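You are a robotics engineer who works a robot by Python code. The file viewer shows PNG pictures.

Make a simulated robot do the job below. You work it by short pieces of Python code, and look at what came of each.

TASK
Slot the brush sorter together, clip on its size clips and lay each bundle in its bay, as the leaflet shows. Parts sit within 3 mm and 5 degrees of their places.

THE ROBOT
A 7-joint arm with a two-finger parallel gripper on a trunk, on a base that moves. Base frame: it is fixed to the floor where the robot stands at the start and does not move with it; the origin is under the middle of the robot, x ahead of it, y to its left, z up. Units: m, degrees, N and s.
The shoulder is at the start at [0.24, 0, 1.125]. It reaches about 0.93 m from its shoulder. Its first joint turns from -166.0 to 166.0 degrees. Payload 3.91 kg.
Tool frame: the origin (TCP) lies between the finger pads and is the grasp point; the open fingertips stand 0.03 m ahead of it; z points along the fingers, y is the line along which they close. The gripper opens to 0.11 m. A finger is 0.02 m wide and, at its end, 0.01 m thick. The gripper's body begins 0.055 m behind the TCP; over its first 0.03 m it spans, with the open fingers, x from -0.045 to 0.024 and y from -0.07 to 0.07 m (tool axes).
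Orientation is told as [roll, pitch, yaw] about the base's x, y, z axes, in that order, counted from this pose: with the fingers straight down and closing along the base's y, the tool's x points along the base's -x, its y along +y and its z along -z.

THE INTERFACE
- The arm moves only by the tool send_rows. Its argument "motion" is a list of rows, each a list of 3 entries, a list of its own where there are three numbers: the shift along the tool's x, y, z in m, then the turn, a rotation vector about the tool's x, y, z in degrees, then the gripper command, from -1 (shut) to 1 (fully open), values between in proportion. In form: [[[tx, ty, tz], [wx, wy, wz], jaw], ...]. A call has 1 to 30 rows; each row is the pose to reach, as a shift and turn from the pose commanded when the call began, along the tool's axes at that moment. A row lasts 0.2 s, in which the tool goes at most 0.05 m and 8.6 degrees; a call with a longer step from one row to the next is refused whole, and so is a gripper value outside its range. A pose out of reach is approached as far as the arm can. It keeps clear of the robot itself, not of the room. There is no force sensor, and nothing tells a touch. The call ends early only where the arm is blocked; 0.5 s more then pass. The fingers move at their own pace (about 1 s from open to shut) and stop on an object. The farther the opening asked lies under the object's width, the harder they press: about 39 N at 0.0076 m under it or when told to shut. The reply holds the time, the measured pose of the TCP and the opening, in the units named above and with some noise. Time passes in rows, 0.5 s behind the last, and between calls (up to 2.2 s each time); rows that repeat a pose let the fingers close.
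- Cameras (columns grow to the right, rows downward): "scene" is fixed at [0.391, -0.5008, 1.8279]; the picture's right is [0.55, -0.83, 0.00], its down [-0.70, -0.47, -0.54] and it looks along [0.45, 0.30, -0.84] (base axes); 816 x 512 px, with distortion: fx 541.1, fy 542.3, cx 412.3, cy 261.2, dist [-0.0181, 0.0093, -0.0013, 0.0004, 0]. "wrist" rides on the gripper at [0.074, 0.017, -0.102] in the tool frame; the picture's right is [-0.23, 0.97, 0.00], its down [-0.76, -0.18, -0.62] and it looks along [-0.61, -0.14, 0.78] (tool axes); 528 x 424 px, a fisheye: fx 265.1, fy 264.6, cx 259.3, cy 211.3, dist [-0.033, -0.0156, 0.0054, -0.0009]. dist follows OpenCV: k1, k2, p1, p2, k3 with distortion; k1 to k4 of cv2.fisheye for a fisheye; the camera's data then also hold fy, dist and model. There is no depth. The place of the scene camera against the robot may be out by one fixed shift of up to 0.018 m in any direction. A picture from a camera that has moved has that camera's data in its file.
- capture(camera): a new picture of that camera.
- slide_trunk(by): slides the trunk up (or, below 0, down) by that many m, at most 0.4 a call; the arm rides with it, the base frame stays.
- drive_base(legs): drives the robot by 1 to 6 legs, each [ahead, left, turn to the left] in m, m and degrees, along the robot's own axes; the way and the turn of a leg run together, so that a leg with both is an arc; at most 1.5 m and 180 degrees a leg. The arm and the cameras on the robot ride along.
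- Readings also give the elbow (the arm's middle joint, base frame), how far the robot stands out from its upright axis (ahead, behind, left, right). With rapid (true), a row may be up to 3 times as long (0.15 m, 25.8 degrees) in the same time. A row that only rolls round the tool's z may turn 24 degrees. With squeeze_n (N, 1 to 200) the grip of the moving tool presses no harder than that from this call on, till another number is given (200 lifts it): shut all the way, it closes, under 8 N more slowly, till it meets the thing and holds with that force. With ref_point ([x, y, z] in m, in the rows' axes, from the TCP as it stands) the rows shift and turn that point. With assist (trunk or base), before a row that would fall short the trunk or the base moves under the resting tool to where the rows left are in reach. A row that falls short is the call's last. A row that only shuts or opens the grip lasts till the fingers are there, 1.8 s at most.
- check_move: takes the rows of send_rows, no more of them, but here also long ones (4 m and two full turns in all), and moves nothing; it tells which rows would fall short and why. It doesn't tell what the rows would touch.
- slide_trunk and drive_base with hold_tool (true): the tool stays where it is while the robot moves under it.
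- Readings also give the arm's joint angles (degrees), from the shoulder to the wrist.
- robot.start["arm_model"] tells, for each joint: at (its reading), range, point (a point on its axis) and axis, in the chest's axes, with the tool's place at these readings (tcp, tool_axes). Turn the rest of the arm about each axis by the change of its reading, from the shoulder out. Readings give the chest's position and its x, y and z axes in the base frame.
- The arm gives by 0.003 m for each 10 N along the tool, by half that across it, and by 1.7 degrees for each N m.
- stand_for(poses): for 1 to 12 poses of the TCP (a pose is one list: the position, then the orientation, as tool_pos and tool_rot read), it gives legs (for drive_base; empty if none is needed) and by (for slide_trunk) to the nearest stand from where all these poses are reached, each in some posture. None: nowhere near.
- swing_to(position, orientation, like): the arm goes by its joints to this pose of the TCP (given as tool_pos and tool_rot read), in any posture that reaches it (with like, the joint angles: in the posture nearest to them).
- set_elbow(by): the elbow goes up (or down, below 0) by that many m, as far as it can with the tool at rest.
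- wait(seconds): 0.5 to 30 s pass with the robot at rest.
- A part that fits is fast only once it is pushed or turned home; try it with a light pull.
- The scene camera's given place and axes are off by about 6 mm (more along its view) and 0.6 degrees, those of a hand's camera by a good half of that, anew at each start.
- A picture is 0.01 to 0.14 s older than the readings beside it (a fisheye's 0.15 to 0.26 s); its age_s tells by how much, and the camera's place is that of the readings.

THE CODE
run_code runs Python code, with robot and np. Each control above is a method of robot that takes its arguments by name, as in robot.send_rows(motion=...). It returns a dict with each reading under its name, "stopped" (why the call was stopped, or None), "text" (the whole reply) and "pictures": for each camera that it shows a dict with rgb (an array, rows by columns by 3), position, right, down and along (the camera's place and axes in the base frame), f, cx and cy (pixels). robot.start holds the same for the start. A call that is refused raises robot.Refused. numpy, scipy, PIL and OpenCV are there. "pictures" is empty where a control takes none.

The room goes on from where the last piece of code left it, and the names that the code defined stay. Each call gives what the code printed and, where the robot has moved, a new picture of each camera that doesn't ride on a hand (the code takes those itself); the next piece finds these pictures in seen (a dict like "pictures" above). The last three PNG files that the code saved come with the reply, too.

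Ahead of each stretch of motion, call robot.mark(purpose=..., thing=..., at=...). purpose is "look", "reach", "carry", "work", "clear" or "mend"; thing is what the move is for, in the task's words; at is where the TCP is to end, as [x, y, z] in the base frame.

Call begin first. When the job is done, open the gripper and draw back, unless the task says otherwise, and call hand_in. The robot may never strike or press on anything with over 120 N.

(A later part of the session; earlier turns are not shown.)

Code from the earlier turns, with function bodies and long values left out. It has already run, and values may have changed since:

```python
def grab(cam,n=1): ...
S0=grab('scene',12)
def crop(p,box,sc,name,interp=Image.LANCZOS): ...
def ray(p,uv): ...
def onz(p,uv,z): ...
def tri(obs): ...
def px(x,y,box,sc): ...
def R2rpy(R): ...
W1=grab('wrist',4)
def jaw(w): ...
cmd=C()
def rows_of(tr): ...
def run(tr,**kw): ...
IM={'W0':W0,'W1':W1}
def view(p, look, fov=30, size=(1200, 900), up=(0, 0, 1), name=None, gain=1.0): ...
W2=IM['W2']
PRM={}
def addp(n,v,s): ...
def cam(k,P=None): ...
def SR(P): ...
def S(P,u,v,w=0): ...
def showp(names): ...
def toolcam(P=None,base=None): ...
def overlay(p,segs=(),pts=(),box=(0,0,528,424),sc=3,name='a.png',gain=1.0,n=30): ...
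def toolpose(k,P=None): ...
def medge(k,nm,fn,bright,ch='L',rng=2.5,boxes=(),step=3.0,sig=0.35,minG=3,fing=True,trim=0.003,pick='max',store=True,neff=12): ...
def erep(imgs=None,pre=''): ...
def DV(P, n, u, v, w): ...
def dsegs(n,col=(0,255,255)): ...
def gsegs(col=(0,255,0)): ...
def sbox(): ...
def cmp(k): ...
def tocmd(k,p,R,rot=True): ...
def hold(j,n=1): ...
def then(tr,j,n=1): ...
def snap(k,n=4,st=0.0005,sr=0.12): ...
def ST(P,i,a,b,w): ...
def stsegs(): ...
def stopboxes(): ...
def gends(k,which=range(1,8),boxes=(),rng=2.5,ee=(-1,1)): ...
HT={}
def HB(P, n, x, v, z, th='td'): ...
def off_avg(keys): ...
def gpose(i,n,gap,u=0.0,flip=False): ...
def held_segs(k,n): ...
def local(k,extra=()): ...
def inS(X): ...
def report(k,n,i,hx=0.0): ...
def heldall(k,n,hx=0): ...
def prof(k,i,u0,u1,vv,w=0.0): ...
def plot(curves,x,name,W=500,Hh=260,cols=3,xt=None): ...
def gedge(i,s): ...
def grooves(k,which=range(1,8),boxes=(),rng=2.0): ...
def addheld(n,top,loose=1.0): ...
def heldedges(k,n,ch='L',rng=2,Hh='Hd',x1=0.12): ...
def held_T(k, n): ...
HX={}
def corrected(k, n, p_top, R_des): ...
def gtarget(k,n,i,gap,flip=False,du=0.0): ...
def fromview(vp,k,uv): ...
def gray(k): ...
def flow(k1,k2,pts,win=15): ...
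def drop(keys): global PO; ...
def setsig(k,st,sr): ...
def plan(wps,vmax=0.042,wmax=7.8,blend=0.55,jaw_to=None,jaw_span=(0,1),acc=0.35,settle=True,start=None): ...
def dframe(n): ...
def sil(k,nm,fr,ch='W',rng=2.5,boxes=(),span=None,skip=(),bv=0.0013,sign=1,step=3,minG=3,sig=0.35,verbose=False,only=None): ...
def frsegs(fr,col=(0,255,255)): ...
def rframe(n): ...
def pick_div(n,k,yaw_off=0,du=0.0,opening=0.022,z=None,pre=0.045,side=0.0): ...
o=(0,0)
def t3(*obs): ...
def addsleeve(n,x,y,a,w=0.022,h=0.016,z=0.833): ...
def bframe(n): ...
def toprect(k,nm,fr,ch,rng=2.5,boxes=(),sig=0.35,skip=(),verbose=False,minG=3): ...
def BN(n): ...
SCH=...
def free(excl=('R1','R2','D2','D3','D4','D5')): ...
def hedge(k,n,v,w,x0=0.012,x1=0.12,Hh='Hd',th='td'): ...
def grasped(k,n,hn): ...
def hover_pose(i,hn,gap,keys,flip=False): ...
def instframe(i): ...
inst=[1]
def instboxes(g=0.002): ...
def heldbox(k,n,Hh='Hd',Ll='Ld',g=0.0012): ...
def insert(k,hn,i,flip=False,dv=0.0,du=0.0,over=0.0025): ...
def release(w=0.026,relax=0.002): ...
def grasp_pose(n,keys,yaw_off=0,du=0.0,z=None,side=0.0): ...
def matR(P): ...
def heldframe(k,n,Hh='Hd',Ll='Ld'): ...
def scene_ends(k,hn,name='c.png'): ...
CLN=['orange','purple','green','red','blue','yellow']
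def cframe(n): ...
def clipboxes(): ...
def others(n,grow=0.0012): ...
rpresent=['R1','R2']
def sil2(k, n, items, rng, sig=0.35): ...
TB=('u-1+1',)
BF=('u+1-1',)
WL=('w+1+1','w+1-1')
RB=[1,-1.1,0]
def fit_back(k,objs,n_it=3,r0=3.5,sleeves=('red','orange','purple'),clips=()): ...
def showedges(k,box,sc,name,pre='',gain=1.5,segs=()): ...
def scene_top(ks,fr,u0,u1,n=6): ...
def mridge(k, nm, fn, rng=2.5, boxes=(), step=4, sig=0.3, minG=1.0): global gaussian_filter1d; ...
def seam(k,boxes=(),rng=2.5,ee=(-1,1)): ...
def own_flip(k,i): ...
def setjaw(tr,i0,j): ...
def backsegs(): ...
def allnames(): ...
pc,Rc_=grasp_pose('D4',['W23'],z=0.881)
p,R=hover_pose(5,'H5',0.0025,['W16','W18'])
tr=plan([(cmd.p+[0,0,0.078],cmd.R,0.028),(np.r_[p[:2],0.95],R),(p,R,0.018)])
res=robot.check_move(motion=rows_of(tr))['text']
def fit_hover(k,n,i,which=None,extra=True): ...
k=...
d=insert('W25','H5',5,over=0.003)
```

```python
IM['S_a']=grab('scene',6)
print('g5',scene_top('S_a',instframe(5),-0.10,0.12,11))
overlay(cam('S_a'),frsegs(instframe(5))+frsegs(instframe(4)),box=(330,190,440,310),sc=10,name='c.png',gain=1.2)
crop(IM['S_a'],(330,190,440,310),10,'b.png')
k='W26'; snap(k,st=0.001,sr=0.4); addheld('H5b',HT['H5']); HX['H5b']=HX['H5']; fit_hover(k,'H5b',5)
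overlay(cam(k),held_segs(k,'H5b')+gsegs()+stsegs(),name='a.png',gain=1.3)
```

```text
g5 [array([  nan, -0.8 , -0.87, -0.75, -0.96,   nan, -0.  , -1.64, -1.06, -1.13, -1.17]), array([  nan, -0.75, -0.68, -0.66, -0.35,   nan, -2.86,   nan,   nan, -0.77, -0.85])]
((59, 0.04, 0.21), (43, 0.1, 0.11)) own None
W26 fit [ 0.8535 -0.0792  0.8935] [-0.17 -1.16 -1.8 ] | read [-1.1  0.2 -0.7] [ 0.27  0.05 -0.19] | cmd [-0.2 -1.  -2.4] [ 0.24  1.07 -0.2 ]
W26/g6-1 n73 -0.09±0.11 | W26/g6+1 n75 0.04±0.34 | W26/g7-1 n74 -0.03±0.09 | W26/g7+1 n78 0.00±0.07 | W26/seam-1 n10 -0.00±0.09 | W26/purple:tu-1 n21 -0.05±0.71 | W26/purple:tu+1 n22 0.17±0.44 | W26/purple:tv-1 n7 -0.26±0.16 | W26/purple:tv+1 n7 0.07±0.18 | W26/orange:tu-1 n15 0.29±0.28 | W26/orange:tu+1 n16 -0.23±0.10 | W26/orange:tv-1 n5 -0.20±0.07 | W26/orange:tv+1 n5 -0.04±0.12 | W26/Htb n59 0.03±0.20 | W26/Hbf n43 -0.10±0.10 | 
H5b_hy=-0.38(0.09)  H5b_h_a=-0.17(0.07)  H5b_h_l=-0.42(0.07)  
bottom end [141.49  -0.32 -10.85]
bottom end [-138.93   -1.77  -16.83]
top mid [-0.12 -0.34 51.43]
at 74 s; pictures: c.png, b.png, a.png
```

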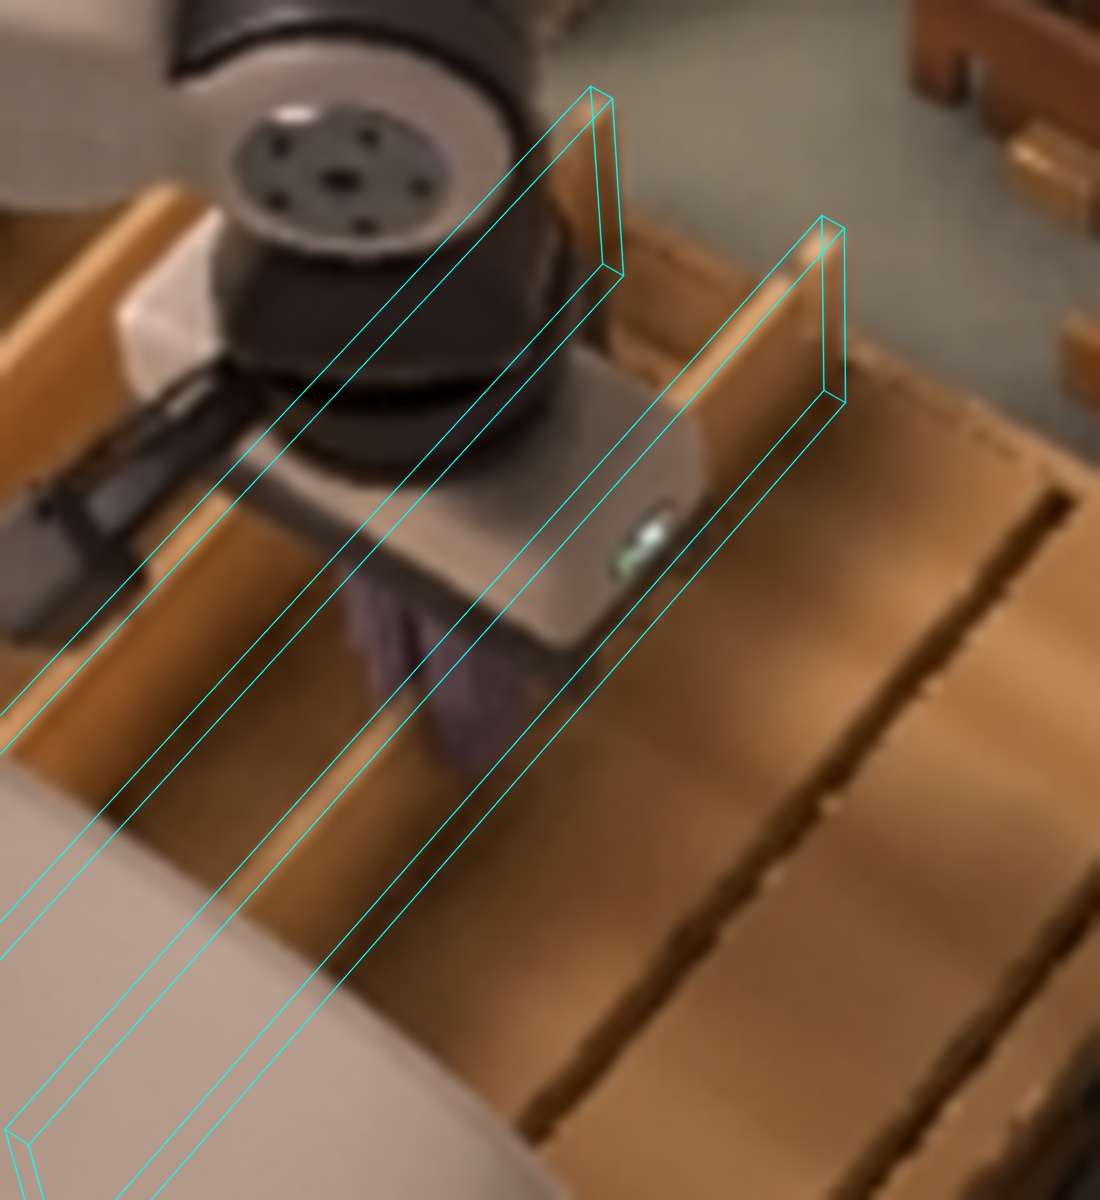

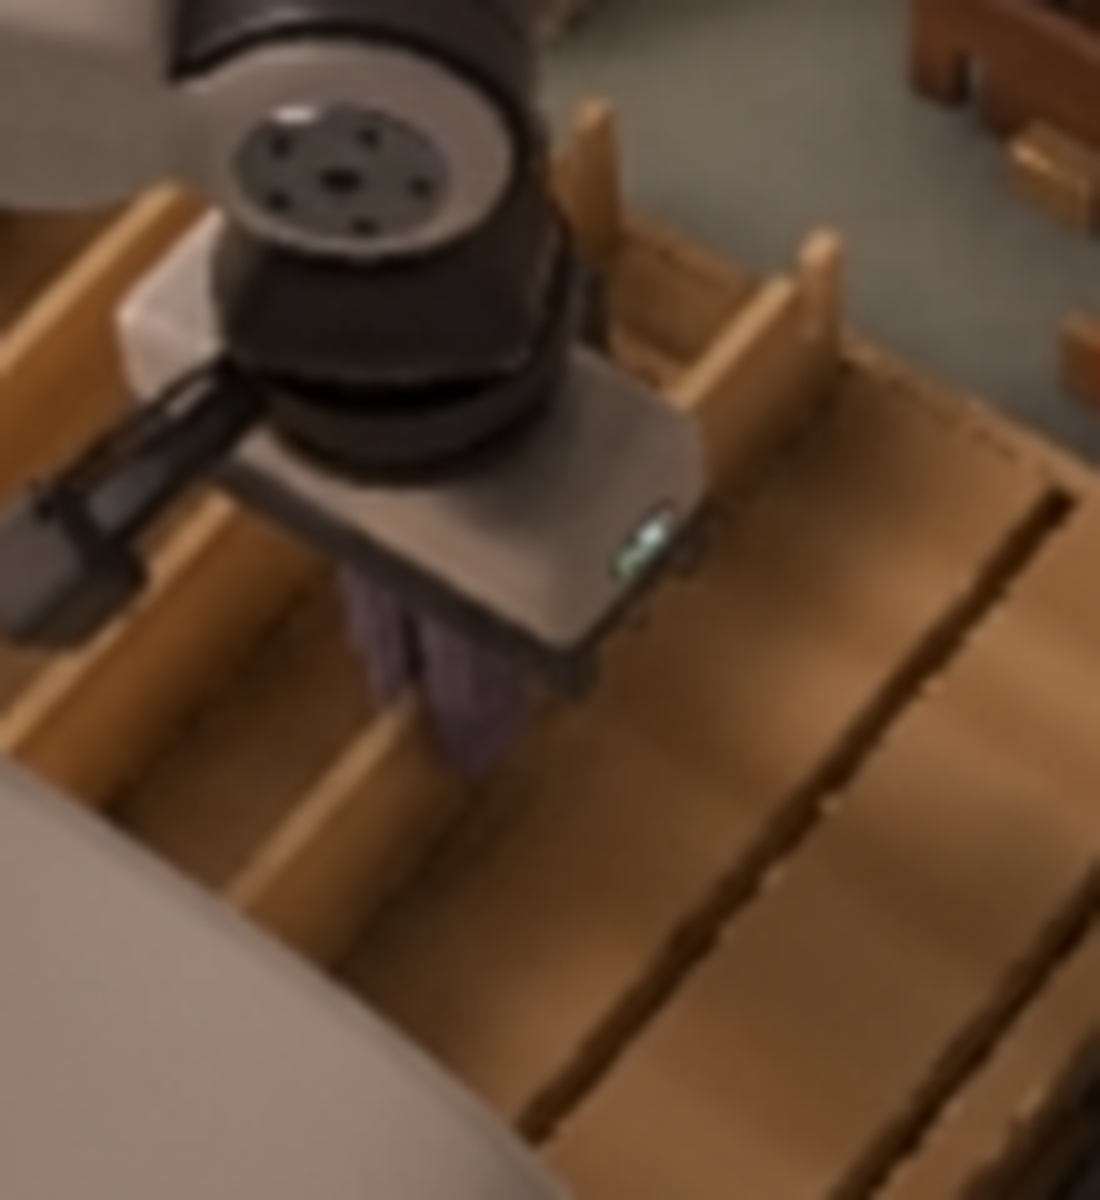

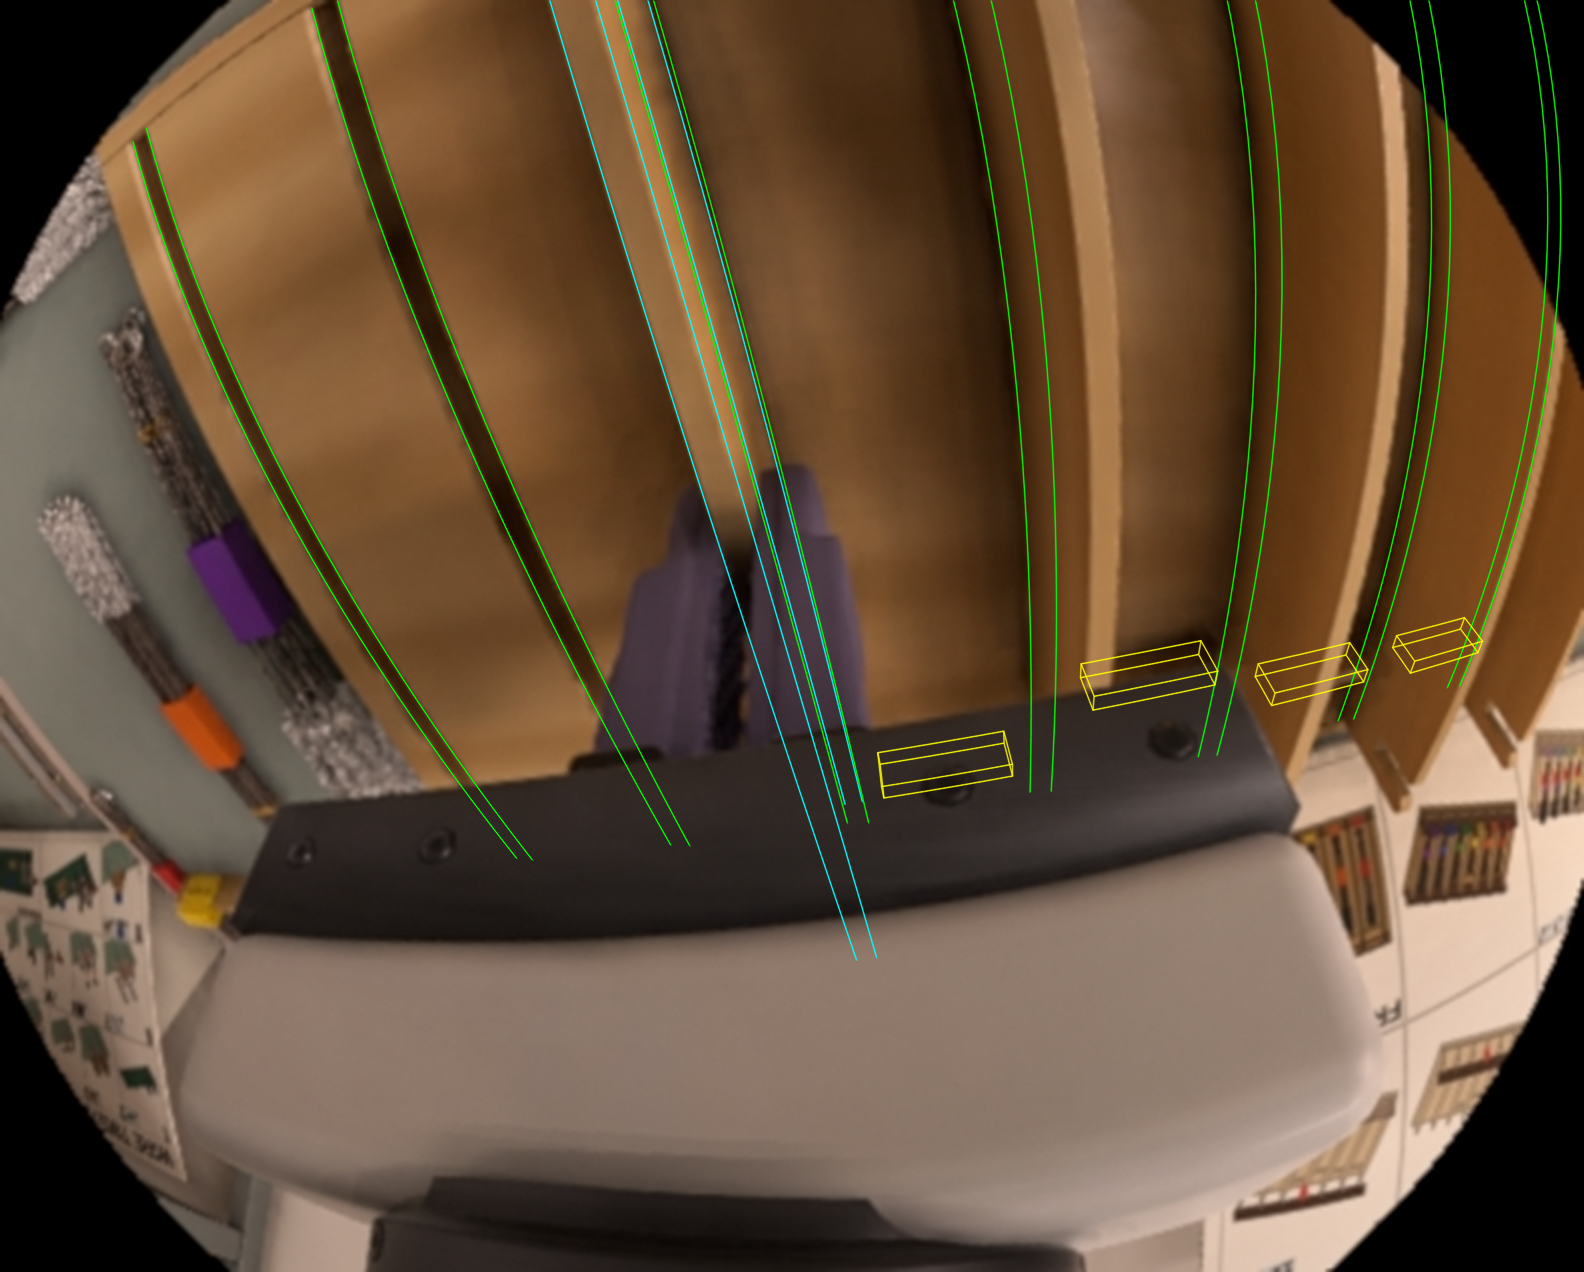

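```python
drop(['W26'])
c0=cam('S0'); b_=(100,60)
F=onz(c0,[px(335,412,b_,7),px(470,500,b_,7),px(598,572,b_,7),px(670,606,b_,7),px(745,630,b_,7)],0.0); print(F)
print('in sorter frame',[inS(x)[:2].round(3) for x in F])
vp=view(cam('W19'),[1.25,-0.55,0.83],45)
X=tri([(c0,px(478,440,(600,200),8)),(vp,(742,479))]); print('table corner',X,inS(X[0]))
print('post foot',tri([(c0,px(490,700,(600,200),8)),(vp,(882,693))]))
for n in('D2','D3'): print(n,inS(DV(PRM,n,0,0,1)))
# light switch on the wall, seen in W1 and W2
crop(W1,(390,380,470,424),10,'a.png'); crop(W2,(400,370,480,424),10,'b.png')
# gripper body width: bar corners in the tool frame
tc=toolcam()
for nm,uv in [('bar L',(282,805)),('bar R',(1222,665))]:
    v=ray(tc,px(*uv,o,3))[0]; print(nm,[(tc['position']+v*(z-tc['position'][2])/v[2]).round(4) for z in(-0.05,-0.055,-0.06)])
```

```text
[[ 1.3419  1.7208  0.    ]
 [ 1.3333  1.5738  0.    ]
 [ 1.3331  1.4476 -0.    ]
 [ 1.3373  1.3826  0.    ]
 [ 1.3491  1.3236  0.    ]]
in sorter frame [array([0.428, 1.751]), array([0.425, 1.604]), array([0.429, 1.478]), array([0.435, 1.413]), array([0.449, 1.354])]
table corner (array([ 1.2474, -0.5859,  0.8155]), [array([-0.2,  0.4]), array([-0.7, -4.2])]) [ 0.4103 -0.5572 -0.0262]
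post foot (array([ 1.2231, -0.6261,  0.7421]), [array([-0.5,  0.3]), array([ 1.4, -4.4])])
D2 [ 0.3461 -0.3279  0.0393]
D3 [ 0.3767 -0.3674  0.0394]
bar L [array([ 0.0114, -0.0712, -0.05  ]), array([ 0.0165, -0.0638, -0.055 ]), array([ 0.0216, -0.0564, -0.06  ])]
bar R [array([ 0.0111,  0.062 , -0.05  ]), array([ 0.0162,  0.0589, -0.055 ]), array([ 0.0214,  0.0558, -0.06  ])]
at 74 s; pictures: a.png, b.png
```

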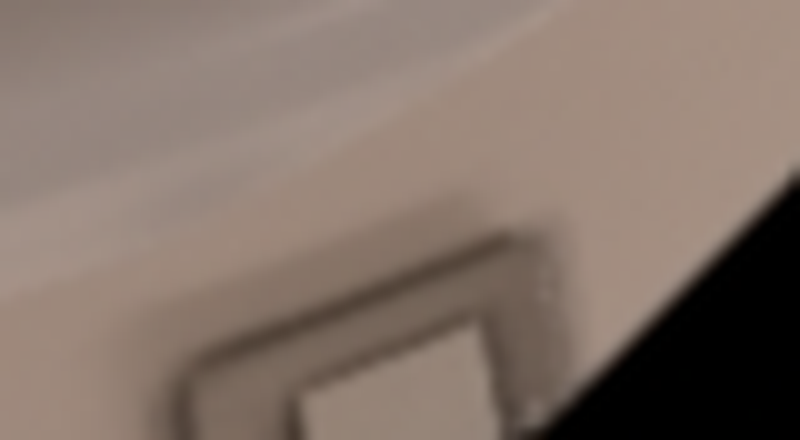

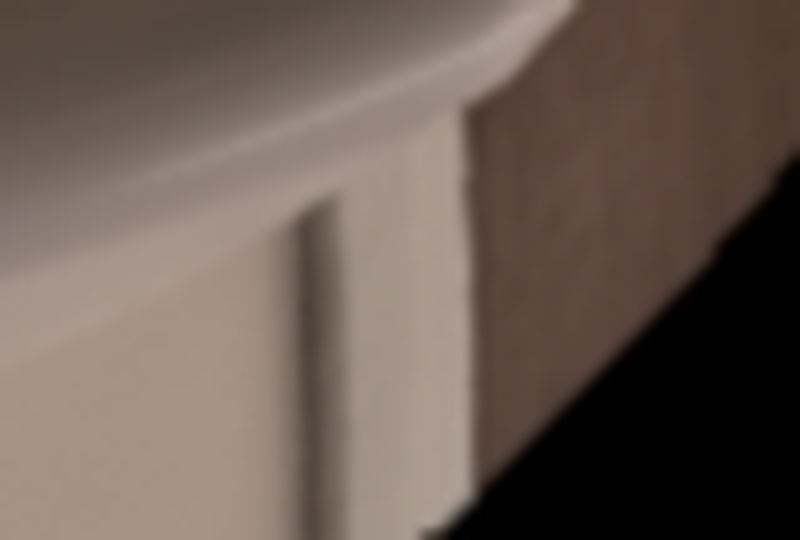

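```python
run(release(0.020,0.002))
pc,Rc_=grasp_pose('D2',['W23','W24'],z=0.881); hov=pc+[0,0,0.046]
robot.mark(purpose='reach',thing='divider',at=[float(a) for a in pc])
tr=plan([(cmd.p+[0,0,0.05],cmd.R,0.03),(hov+[-0.01,0,0.022],Rc_),(hov,Rc_,0.02)]); tr=setjaw(tr,6,jaw(0.015))
res=robot.check_move(motion=rows_of(tr))['text']; print(len(tr),res)
if res.startswith('every'):
    run(tr); k='W27'; snap(k)
    overlay(cam(k),backsegs()+gsegs()+frsegs(bframe('yellow')),name='a.png',gain=1.3)
```

```text
t 75.1 stop None pos [0.8537, -0.0797, 0.8937] rot [0.0, -0.1, -2.1] w 0.0201 q [-84.6, 93.9, 94.4, 142.9, 91.2, 84.2, 124.0] base [0.3238, -0.1487, 0.2] chest z 1.1127
   rows 2 err mm [0.4 0.6 0.6] deg [-0.03 -0.02 -0.1 ]
19 every row is in reach
t 79.0 stop None pos [1.1905, -0.3535, 0.9279] rot [0.1, -0.3, 86.6] w 0.0149 q [-11.4, 96.7, 98.1, 60.6, 80.3, 86.5, 45.4] base [0.3238, -0.1486, 0.3] chest z 1.1128
   rows 19 err mm [-0.2  1.9  0.6] deg [ 0.2  -0.12 -0.27]
at 79 s; pictures: scene, a.png
```

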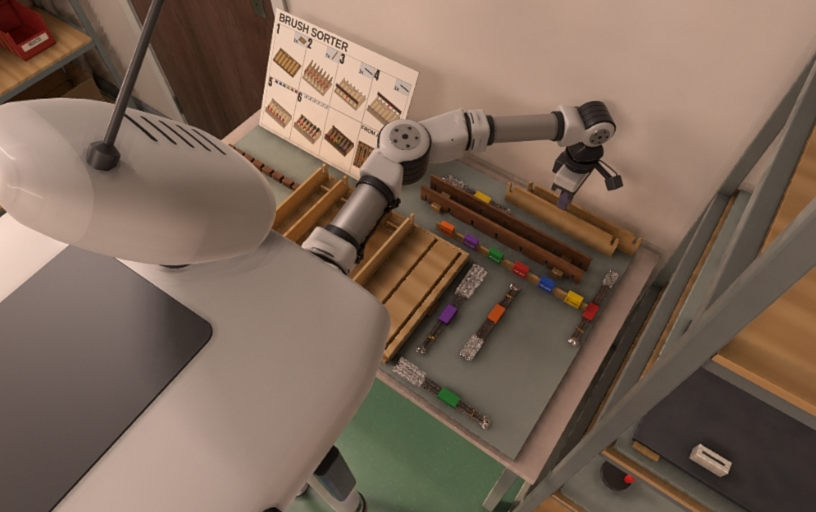

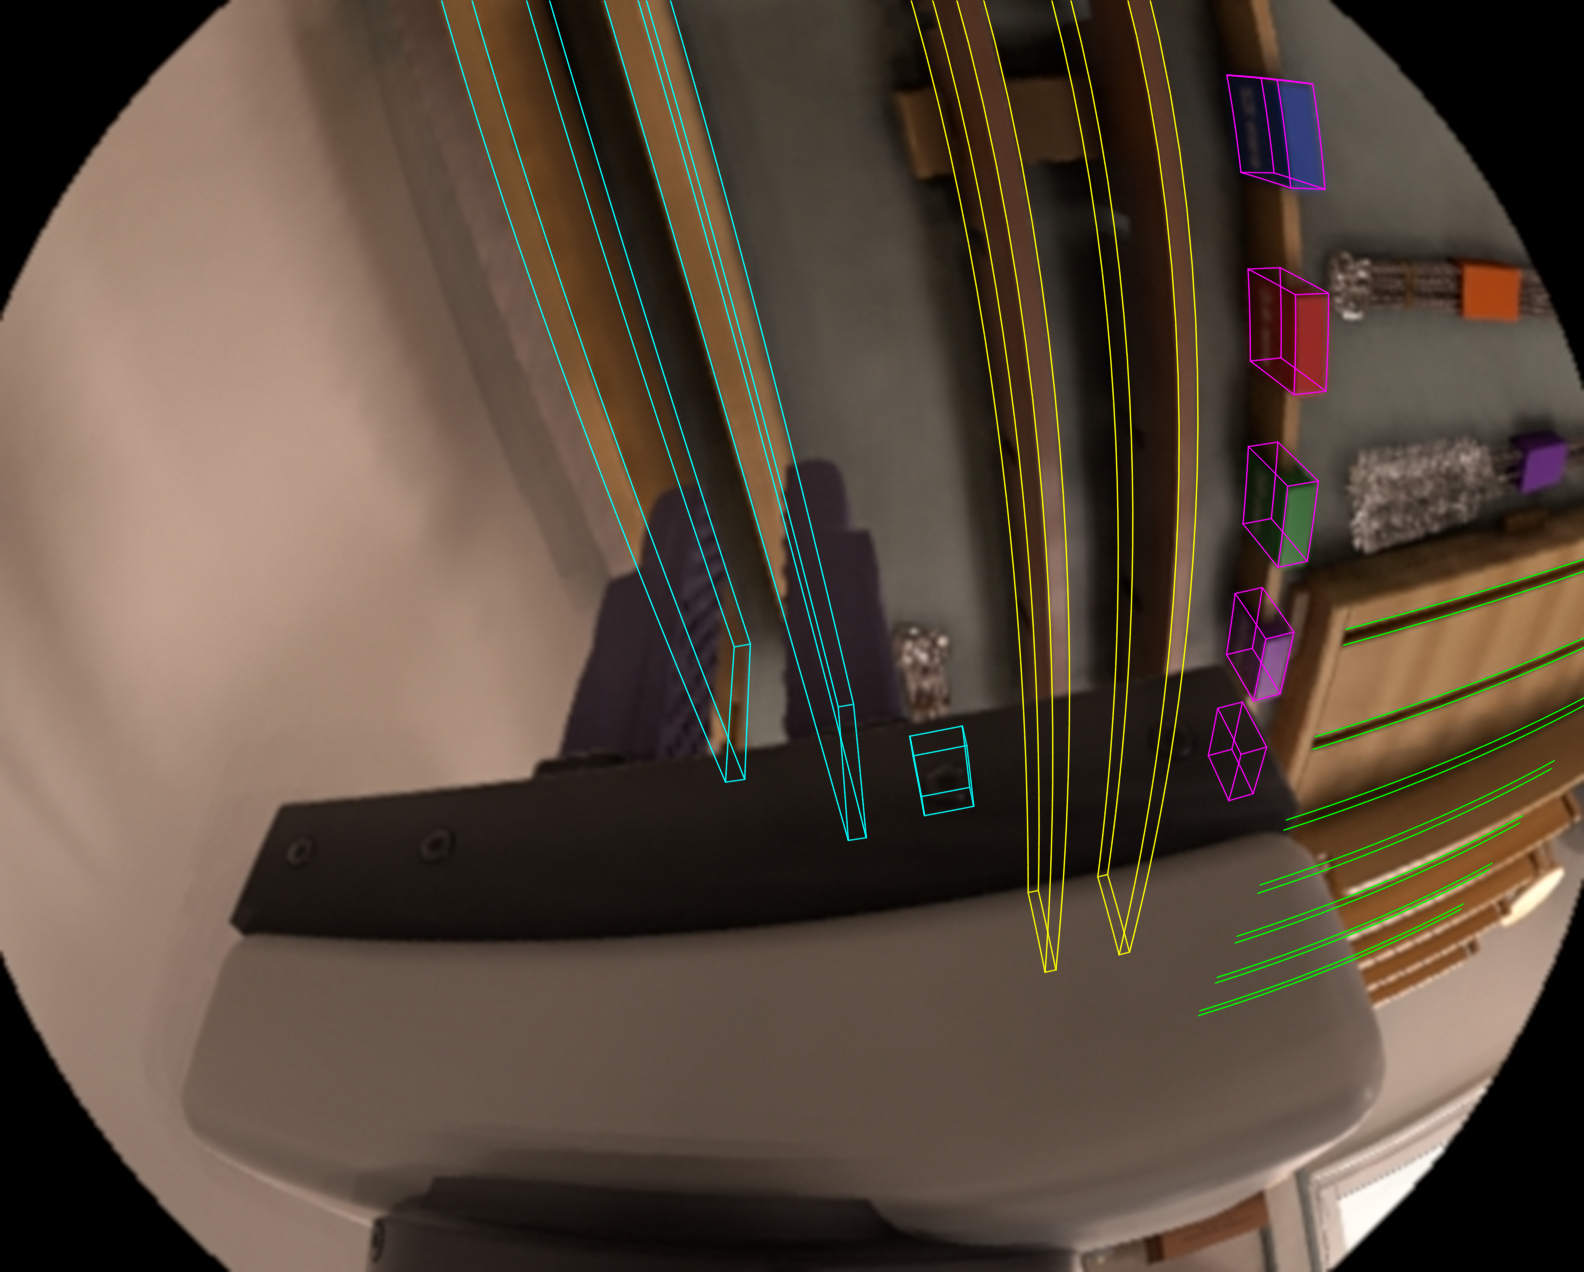

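```python
def fit_far(k,objs=('D2','D3'),r0=3):
    for it in range(3):
        r_=[r0,2,1.5][it]
        grooves(k,[i for i in(6,7) if i not in inst],instboxes(),rng=r_)
        if 'D2' in objs: sil2(k,'D2',[(TB+BF,'W')],r_)
        if 'D3' in objs: sil2(k,'D3',[(TB,'W')],r_)
        for n in rpresent: sil2(k,n,[(('u+1+1',),RB)],r_)
        for n in('orange','purple'): toprect(k,n,bframe(n),SCH[n],r_,sig=0.6,boxes=others(''))
        for n in CLN: toprect(k,'C'+n,cframe(n),SCH[n],r_,sig=0.5)
        local(k)
    cmp(k)
k='W27'; fit_far(k); erep([k])
c=cam(k); print('table edge / band',[inS(x)[0].round(3) for x in onz(c,[px(470,270,o,3),px(580,520,o,3),px(425,270,o,3),px(545,520,o,3)],0.8145)])
t,R=toolpose(k); print('D2 top in tool',R.T@(DV(PRM,'D2',0,0,1)-t))
pc,Rc_=grasp_pose('D2',[k],z=0.881); print((pc-cmd.p)*1000)
if np.abs(pc-cmd.p)[:2].max()<0.003:
    robot.mark(purpose='reach',thing='divider',at=[float(a) for a in pc])
    run(then([(pc+[0,0,d],Rc_,cmd.j) for d in(0.042,0.034,0.023,0.012,0.004,0)],-1)); k='W28'; snap(k)
    fit_far(k,('D3',)); erep([k]); grasped(k,'D2','H6')
    overlay(cam(k),backsegs()+gsegs()+frsegs(heldframe(k,'H6')),name='a.png',gain=1.3)
```

```text
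W27 fit [ 1.1906 -0.3543  0.9263] [ 0.32 -0.32 86.6 ] | read [-0.1  0.8  1.6] [-0.04 -0.22 -0.01] | cmd [ 0.1 -1.1  1. ] [-0.17 -0.41  0.27]
W27/g6-1 n29 -0.34±0.05 | W27/g6+1 n29 0.37±0.13 | W27/g7-1 n25 -0.17±0.06 | W27/g7+1 n25 0.23±0.12 | W27/D2a:u-1+1 n61 0.21±0.11 | W27/D2a:u+1-1 n49 0.04±0.06 | W27/D3a:u-1+1 n60 -0.06±0.12 | W27/R1a:u+1+1 n72 -0.20±0.21 | W27/R2a:u+1+1 n75 -0.23±0.31 | W27/orange:tu-1 n11 0.07±0.10 | W27/orange:tu+1 n6 0.01±0.12 | W27/orange:tv-1 n9 -0.47±0.17 | W27/purple:tu-1 n7 -0.10±0.12 | W27/purple:tu+1 n9 -0.22±0.26 | W27/purple:tv-1 n3 0.21±0.11 | W27/purple:tv+1 n7 -0.51±0.03 | W27/Cpurple:tu+1 n3 0.22±0.08 | W27/Cgreen:tu-1 n15 0.11±0.07 | W27/Cgreen:tu+1 n15 0.43±0.16 | W27/Cgreen:tv-1 n4 -0.01±0.08 | W27/Cgreen:tv+1 n4 -0.04±0.05 | W27/Cred:tu-1 n19 0.01±0.06 | W27/Cred:tu+1 n18 0.33±0.07 | W27/Cred:tv-1 n4 -0.19±0.01 | W27/Cred:tv+1 n4 -0.20±0.06 | W27/Cblue:tu-1 n20 0.02±0.07 | W27/Cblue:tu+1 n20 0.38±0.13 | W27/Cblue:tv-1 n5 0.67±0.24 | W27/Cblue:tv+1 n5 0.04±0.03 | 
table edge / band [np.float64(0.419), np.float64(0.418), np.float64(0.433), np.float64(0.429)]
D2 top in tool [ 0.0005 -0.0007  0.0451]
[  0.4236  -0.2996 -45.2597]
t 81.0 stop None pos [1.1906, -0.3568, 0.8808] rot [-0.1, 0.1, 87.0] w 0.0051 q [-11.2, 93.1, 100.0, 60.4, 82.3, 82.6, 44.8] base [0.3238, -0.1486, 0.3] chest z 1.1128
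   rows 7 err mm [-0.5 -1.1 -1.2] deg [ 0.32 -0.05 -0.07]
W28 fit [ 1.1923 -0.3556  0.8801] [-0.04  0.1  87.02] | read [-1.7 -1.2  0.7] [-0.   -0.06 -0.02] | cmd [-1.2 -0.1  2. ] [-0.07 -0.38  0.05]
W28/g6-1 n25 -0.47±0.05 | W28/g6+1 n25 0.23±0.14 | W28/g7-1 n19 -0.36±0.04 | W28/g7+1 n19 0.14±0.12 | W28/D3a:u-1+1 n75 0.02±0.15 | W28/R1a:u+1+1 n70 -0.19±0.28 | W28/R2a:u+1+1 n73 -0.13±0.34 | W28/Cpurple:tu-1 n4 0.04±0.01 | W28/Cpurple:tu+1 n12 0.18±0.06 | W28/Cpurple:tv-1 n4 0.07±0.04 | W28/Cpurple:tv+1 n2 0.17±0.04 | W28/Cgreen:tu-1 n16 0.28±0.07 | W28/Cgreen:tu+1 n16 0.38±0.17 | W28/Cgreen:tv-1 n4 -0.13±0.08 | W28/Cgreen:tv+1 n4 0.09±0.03 | W28/Cred:tu-1 n21 -0.02±0.13 | W28/Cred:tu+1 n21 0.46±0.11 | W28/Cred:tv-1 n4 -0.24±0.27 | W28/Cred:tv+1 n4 -0.40±0.03 | W28/Cblue:tu-1 n24 0.05±0.11 | W28/Cblue:tu+1 n13 0.57±0.08 | W28/Cblue:tv+1 n5 0.08±0.06 | 
held [-0.0009  0.0013 -0.0011]
at 81 s; pictures: scene, a.png
```

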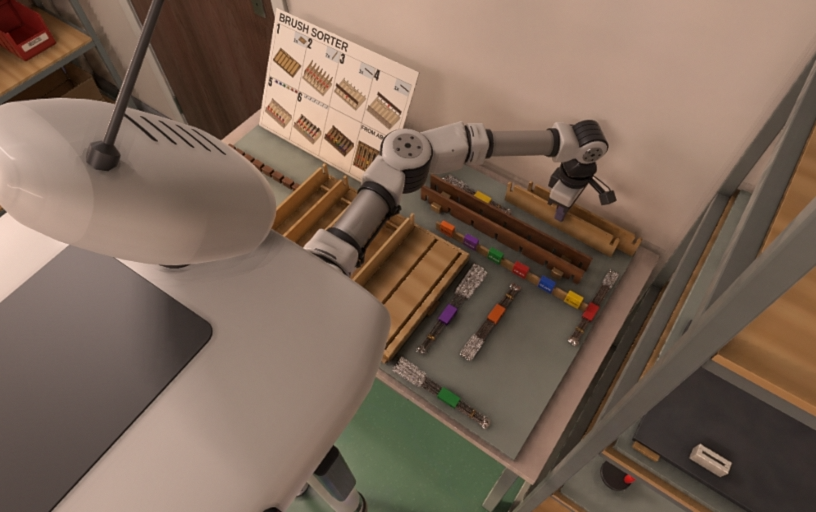

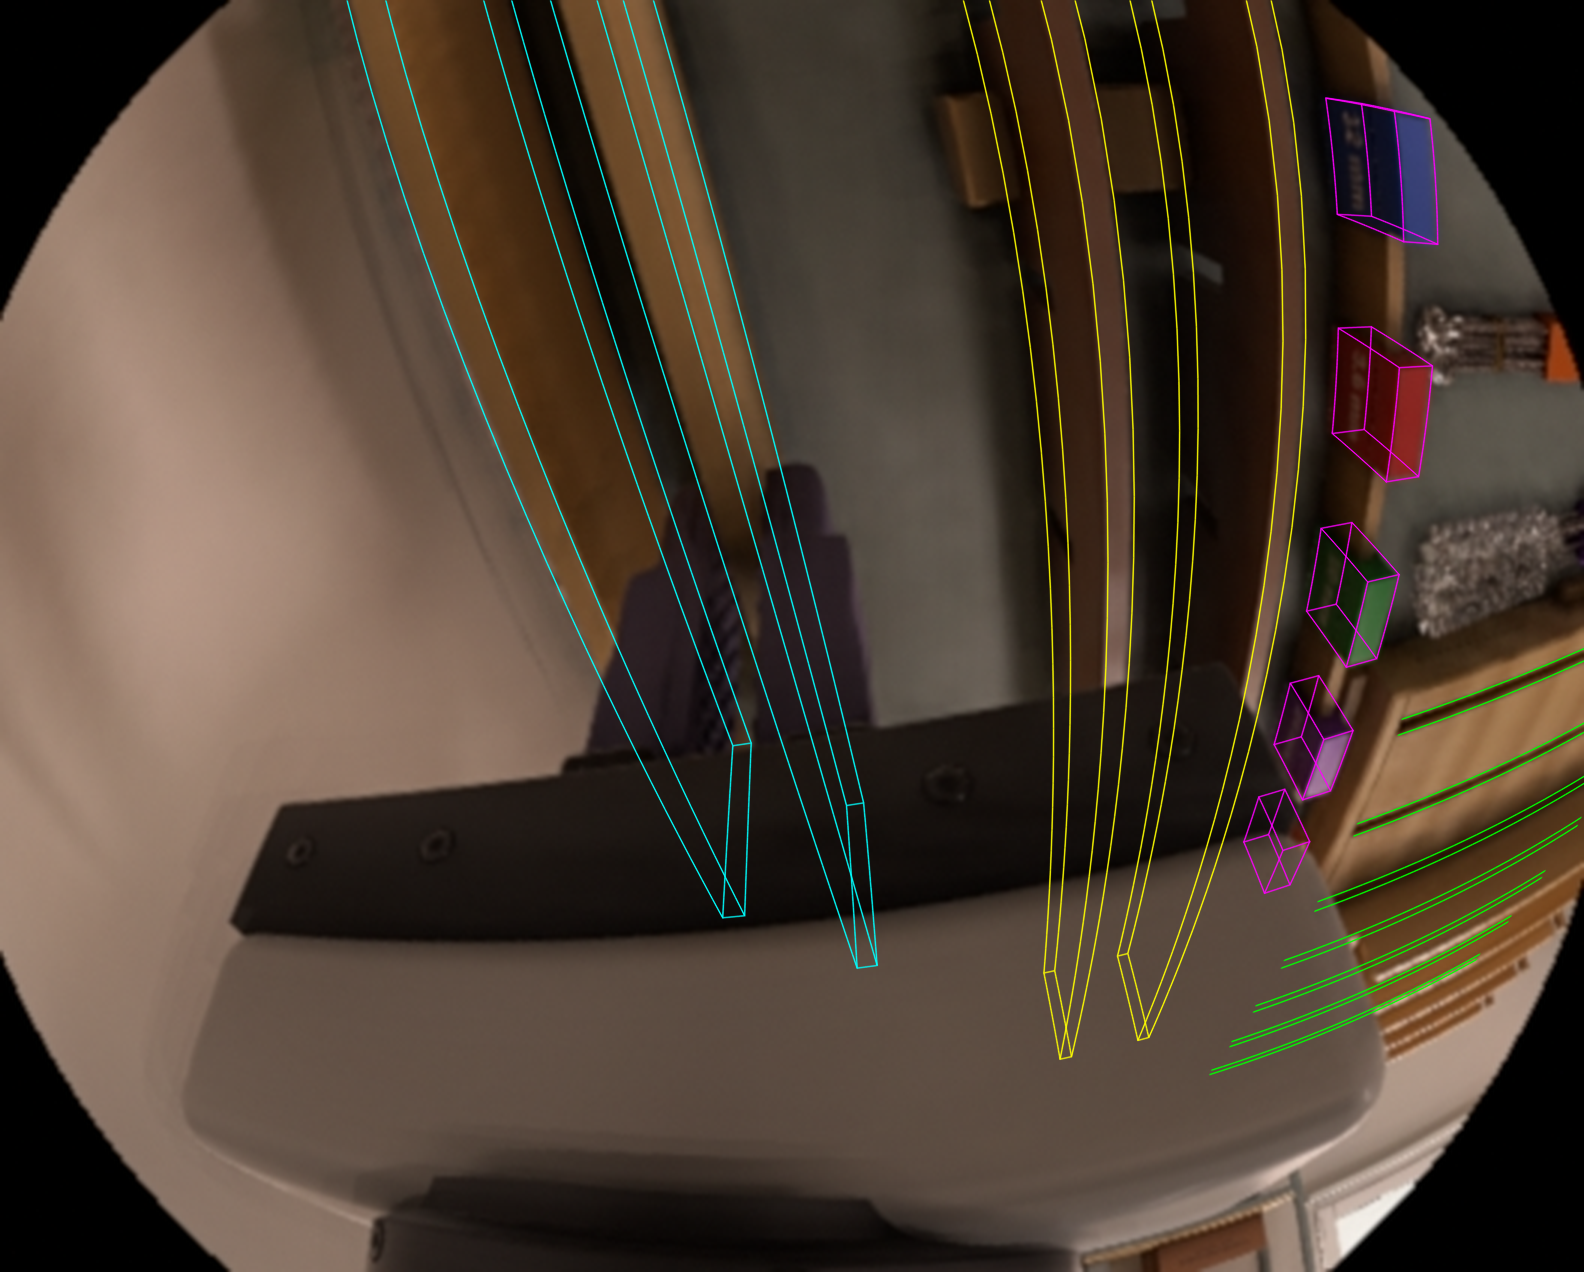

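```python
p,R=hover_pose(6,'H6',0.0025,['W25','W18']); print(p,R2rpy(R))
robot.mark(purpose='carry',thing='divider',at=[float(a) for a in p])
tr=plan([(cmd.p+[0,0,0.082],cmd.R,0.03),(np.r_[p[:2],0.948],R),(p,R,0.018)])
res=robot.check_move(motion=rows_of(tr))['text']; print(len(tr),res)
addp('SW',0.42,0.005)
def sedge(s): return lambda P:(S(P,-0.14,s*(P['SW']/2),-0.0013),S(P,0.14,s*(P['SW']/2),-0.0013))
if res.startswith('every'):
    run(tr); k='W29'; snap(k); fit_hover(k,'H6',6); scene_ends(k,'H6')
    overlay(cam(k),held_segs(k,'H6')+gsegs()+[sedge(-1)(PRM)],box=(0,0,400,290),name='a.png',gain=1.3)
```

```text
[ 0.8509 -0.1437  0.909 ] [-0.0027 -0.0174 -2.0155]
21 every row is in reach
t 85.3 stop None pos [0.8495, -0.1438, 0.9094] rot [-0.1, -0.1, -1.9] w 0.0051 q [-73.5, 95.5, 90.7, 145.0, 87.5, 85.0, 110.9] base [0.3238, -0.1486, 0.3] chest z 1.1085
   rows 21 err mm [-1.4 -0.1  0.4] deg [-0.1  -0.08  0.12]
((59, 0.06, 0.09), (43, 0.06, 0.08)) own (48, 0.31, 0.21)
W29 fit [ 0.8502 -0.143   0.9094] [-0.04 -0.1  -1.93] | read [-0.7 -0.8  0. ] [-0.06  0.    0.03] | cmd [ 0.6 -0.7 -0.4] [ 0.04  0.08 -0.08]
W29/g7-1 n57 0.06±0.16 | W29/g7+1 n70 -0.06±0.20 | W29/purple:tu-1 n23 -0.06±0.48 | W29/purple:tu+1 n24 0.22±0.40 | W29/purple:tv-1 n9 -0.18±0.13 | W29/purple:tv+1 n9 0.10±0.13 | W29/orange:tu-1 n18 0.18±0.12 | W29/orange:tu+1 n17 0.09±0.14 | W29/orange:tv-1 n6 -0.05±0.11 | W29/orange:tv+1 n6 -0.08±0.18 | W29/Htb n59 0.05±0.09 | W29/Hbf n43 -0.06±0.07 | 
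H6_hy=0.24(0.07)  H6_h_a=0.05(0.06)  H6_h_l=-0.19(0.07)  
bottom end [139.71  -0.07   3.3 ]
bottom end [-140.77    0.18    2.49]
top mid [-0.72  0.35 68.18]
far end, mm beyond the model: [('held', (5, np.float64(-2.98), np.float64(1.41))), ('g4', None), ('g5', None)]
at 85 s; pictures: scene, c.png, a.png
```

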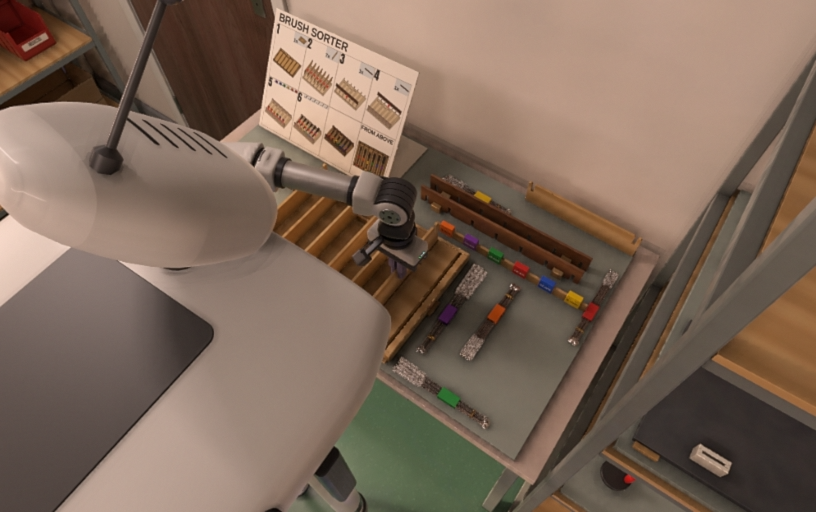

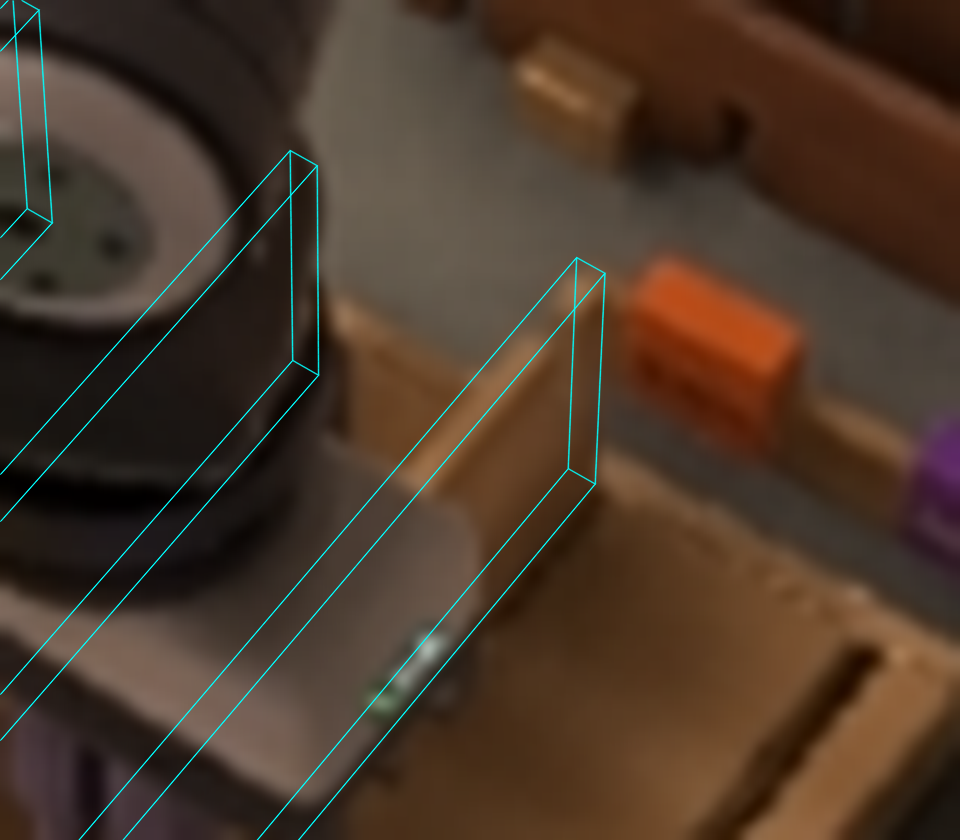

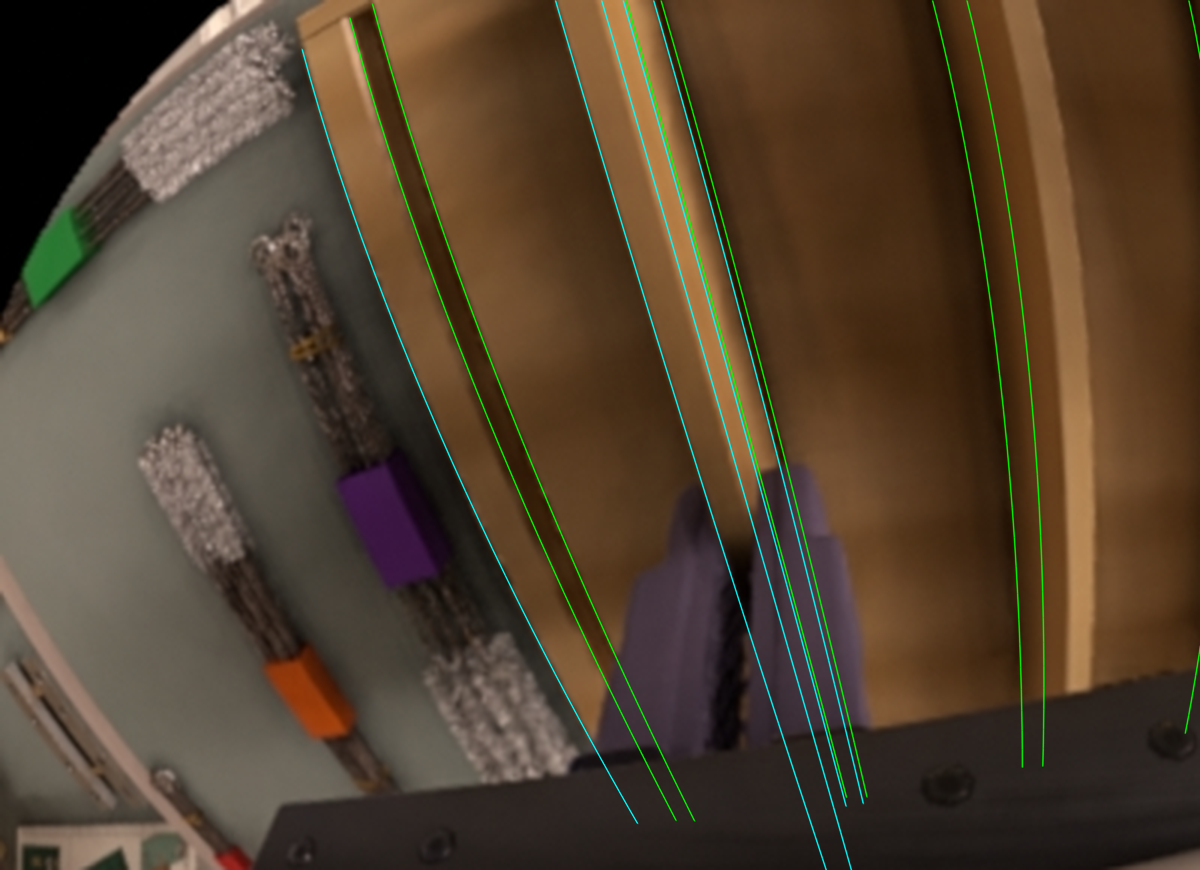

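```python
import inspect
import types
report('W29','H6',6,HX['H6'])
d=insert('W29','H6',6,du=0.0002,over=0.003)
ks='S_i6'; IM[ks]=grab('scene',4)
fr=instframe(6)
overlay(cam(ks),frsegs(fr)+frsegs(instframe(5)),box=(260,150,460,330),sc=6,name='a.png')
```

```text
bottom end [139.71  -0.07   3.3 ]
bottom end [-140.77    0.18    2.49]
top mid [-0.72  0.35 68.18]
correction mm [ 0.9  -0.37 -2.9 ] deg [0.26 0.16 0.05]
t 87.0 stop None pos [0.8521, -0.1444, 0.8937] rot [0.5, 0.1, -2.0] w 0.0051 q [-72.5, 94.8, 93.9, 144.5, 90.4, 84.3, 110.3] base [0.3238, -0.1486, 0.3] chest z 1.1088
   rows 7 err mm [ 0.3 -0.3  3.9] deg [ 0.24 -0.05 -0.04]
depth mm 12.8
at 87 s; pictures: scene, a.png
```

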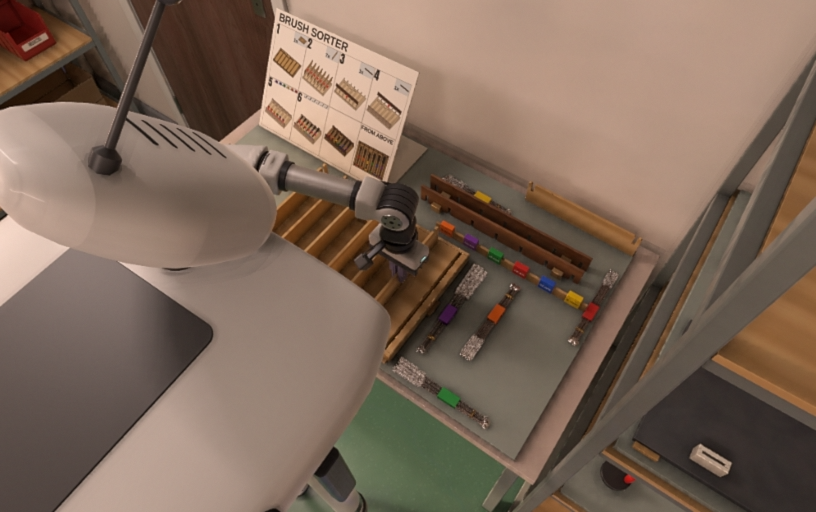

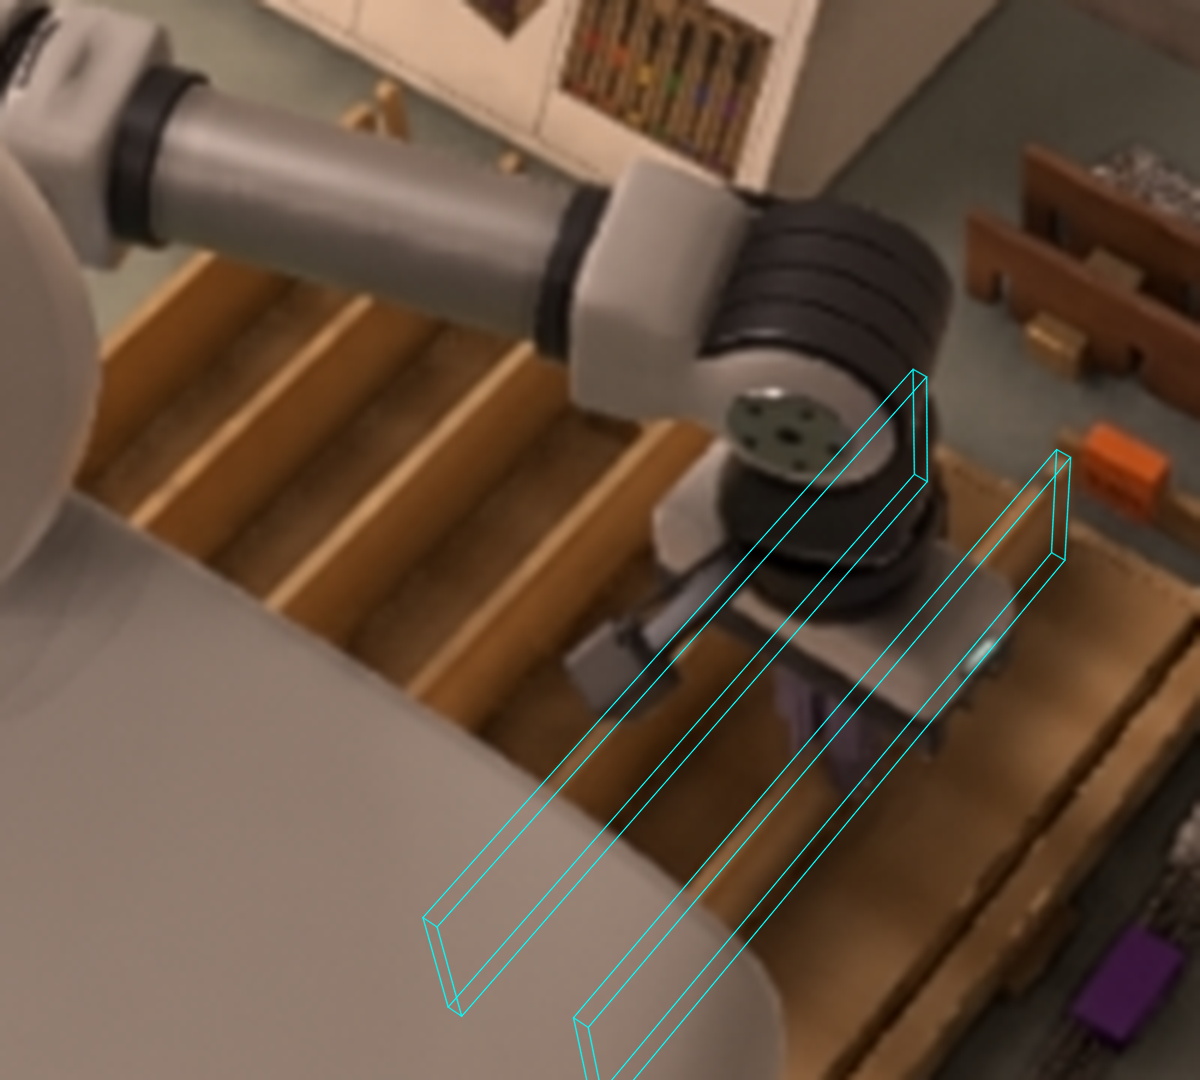

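```python
inst.append(6)
wall=[(S(PRM,0.43,-0.6,z-0.8424),S(PRM,0.43,0.0,z-0.8424),(255,0,0)) for z in(0.816,)]
overlay(cam('W27'),dsegs('D3')+wall,sc=2.5,name='a.png',gain=1.3)
overlay(cam('S_i6'),dsegs('D3')+wall,box=(490,140,680,290),sc=6,name='b.png',gain=1.2)
print(inS(DV(PRM,'D3',-1,0,1)),inS(DV(PRM,'D3',1,0,1)))
```

```text
[ 0.3733 -0.5076  0.0395] [ 0.3801 -0.2272  0.0393]
at 87 s; pictures: a.png, b.png
```

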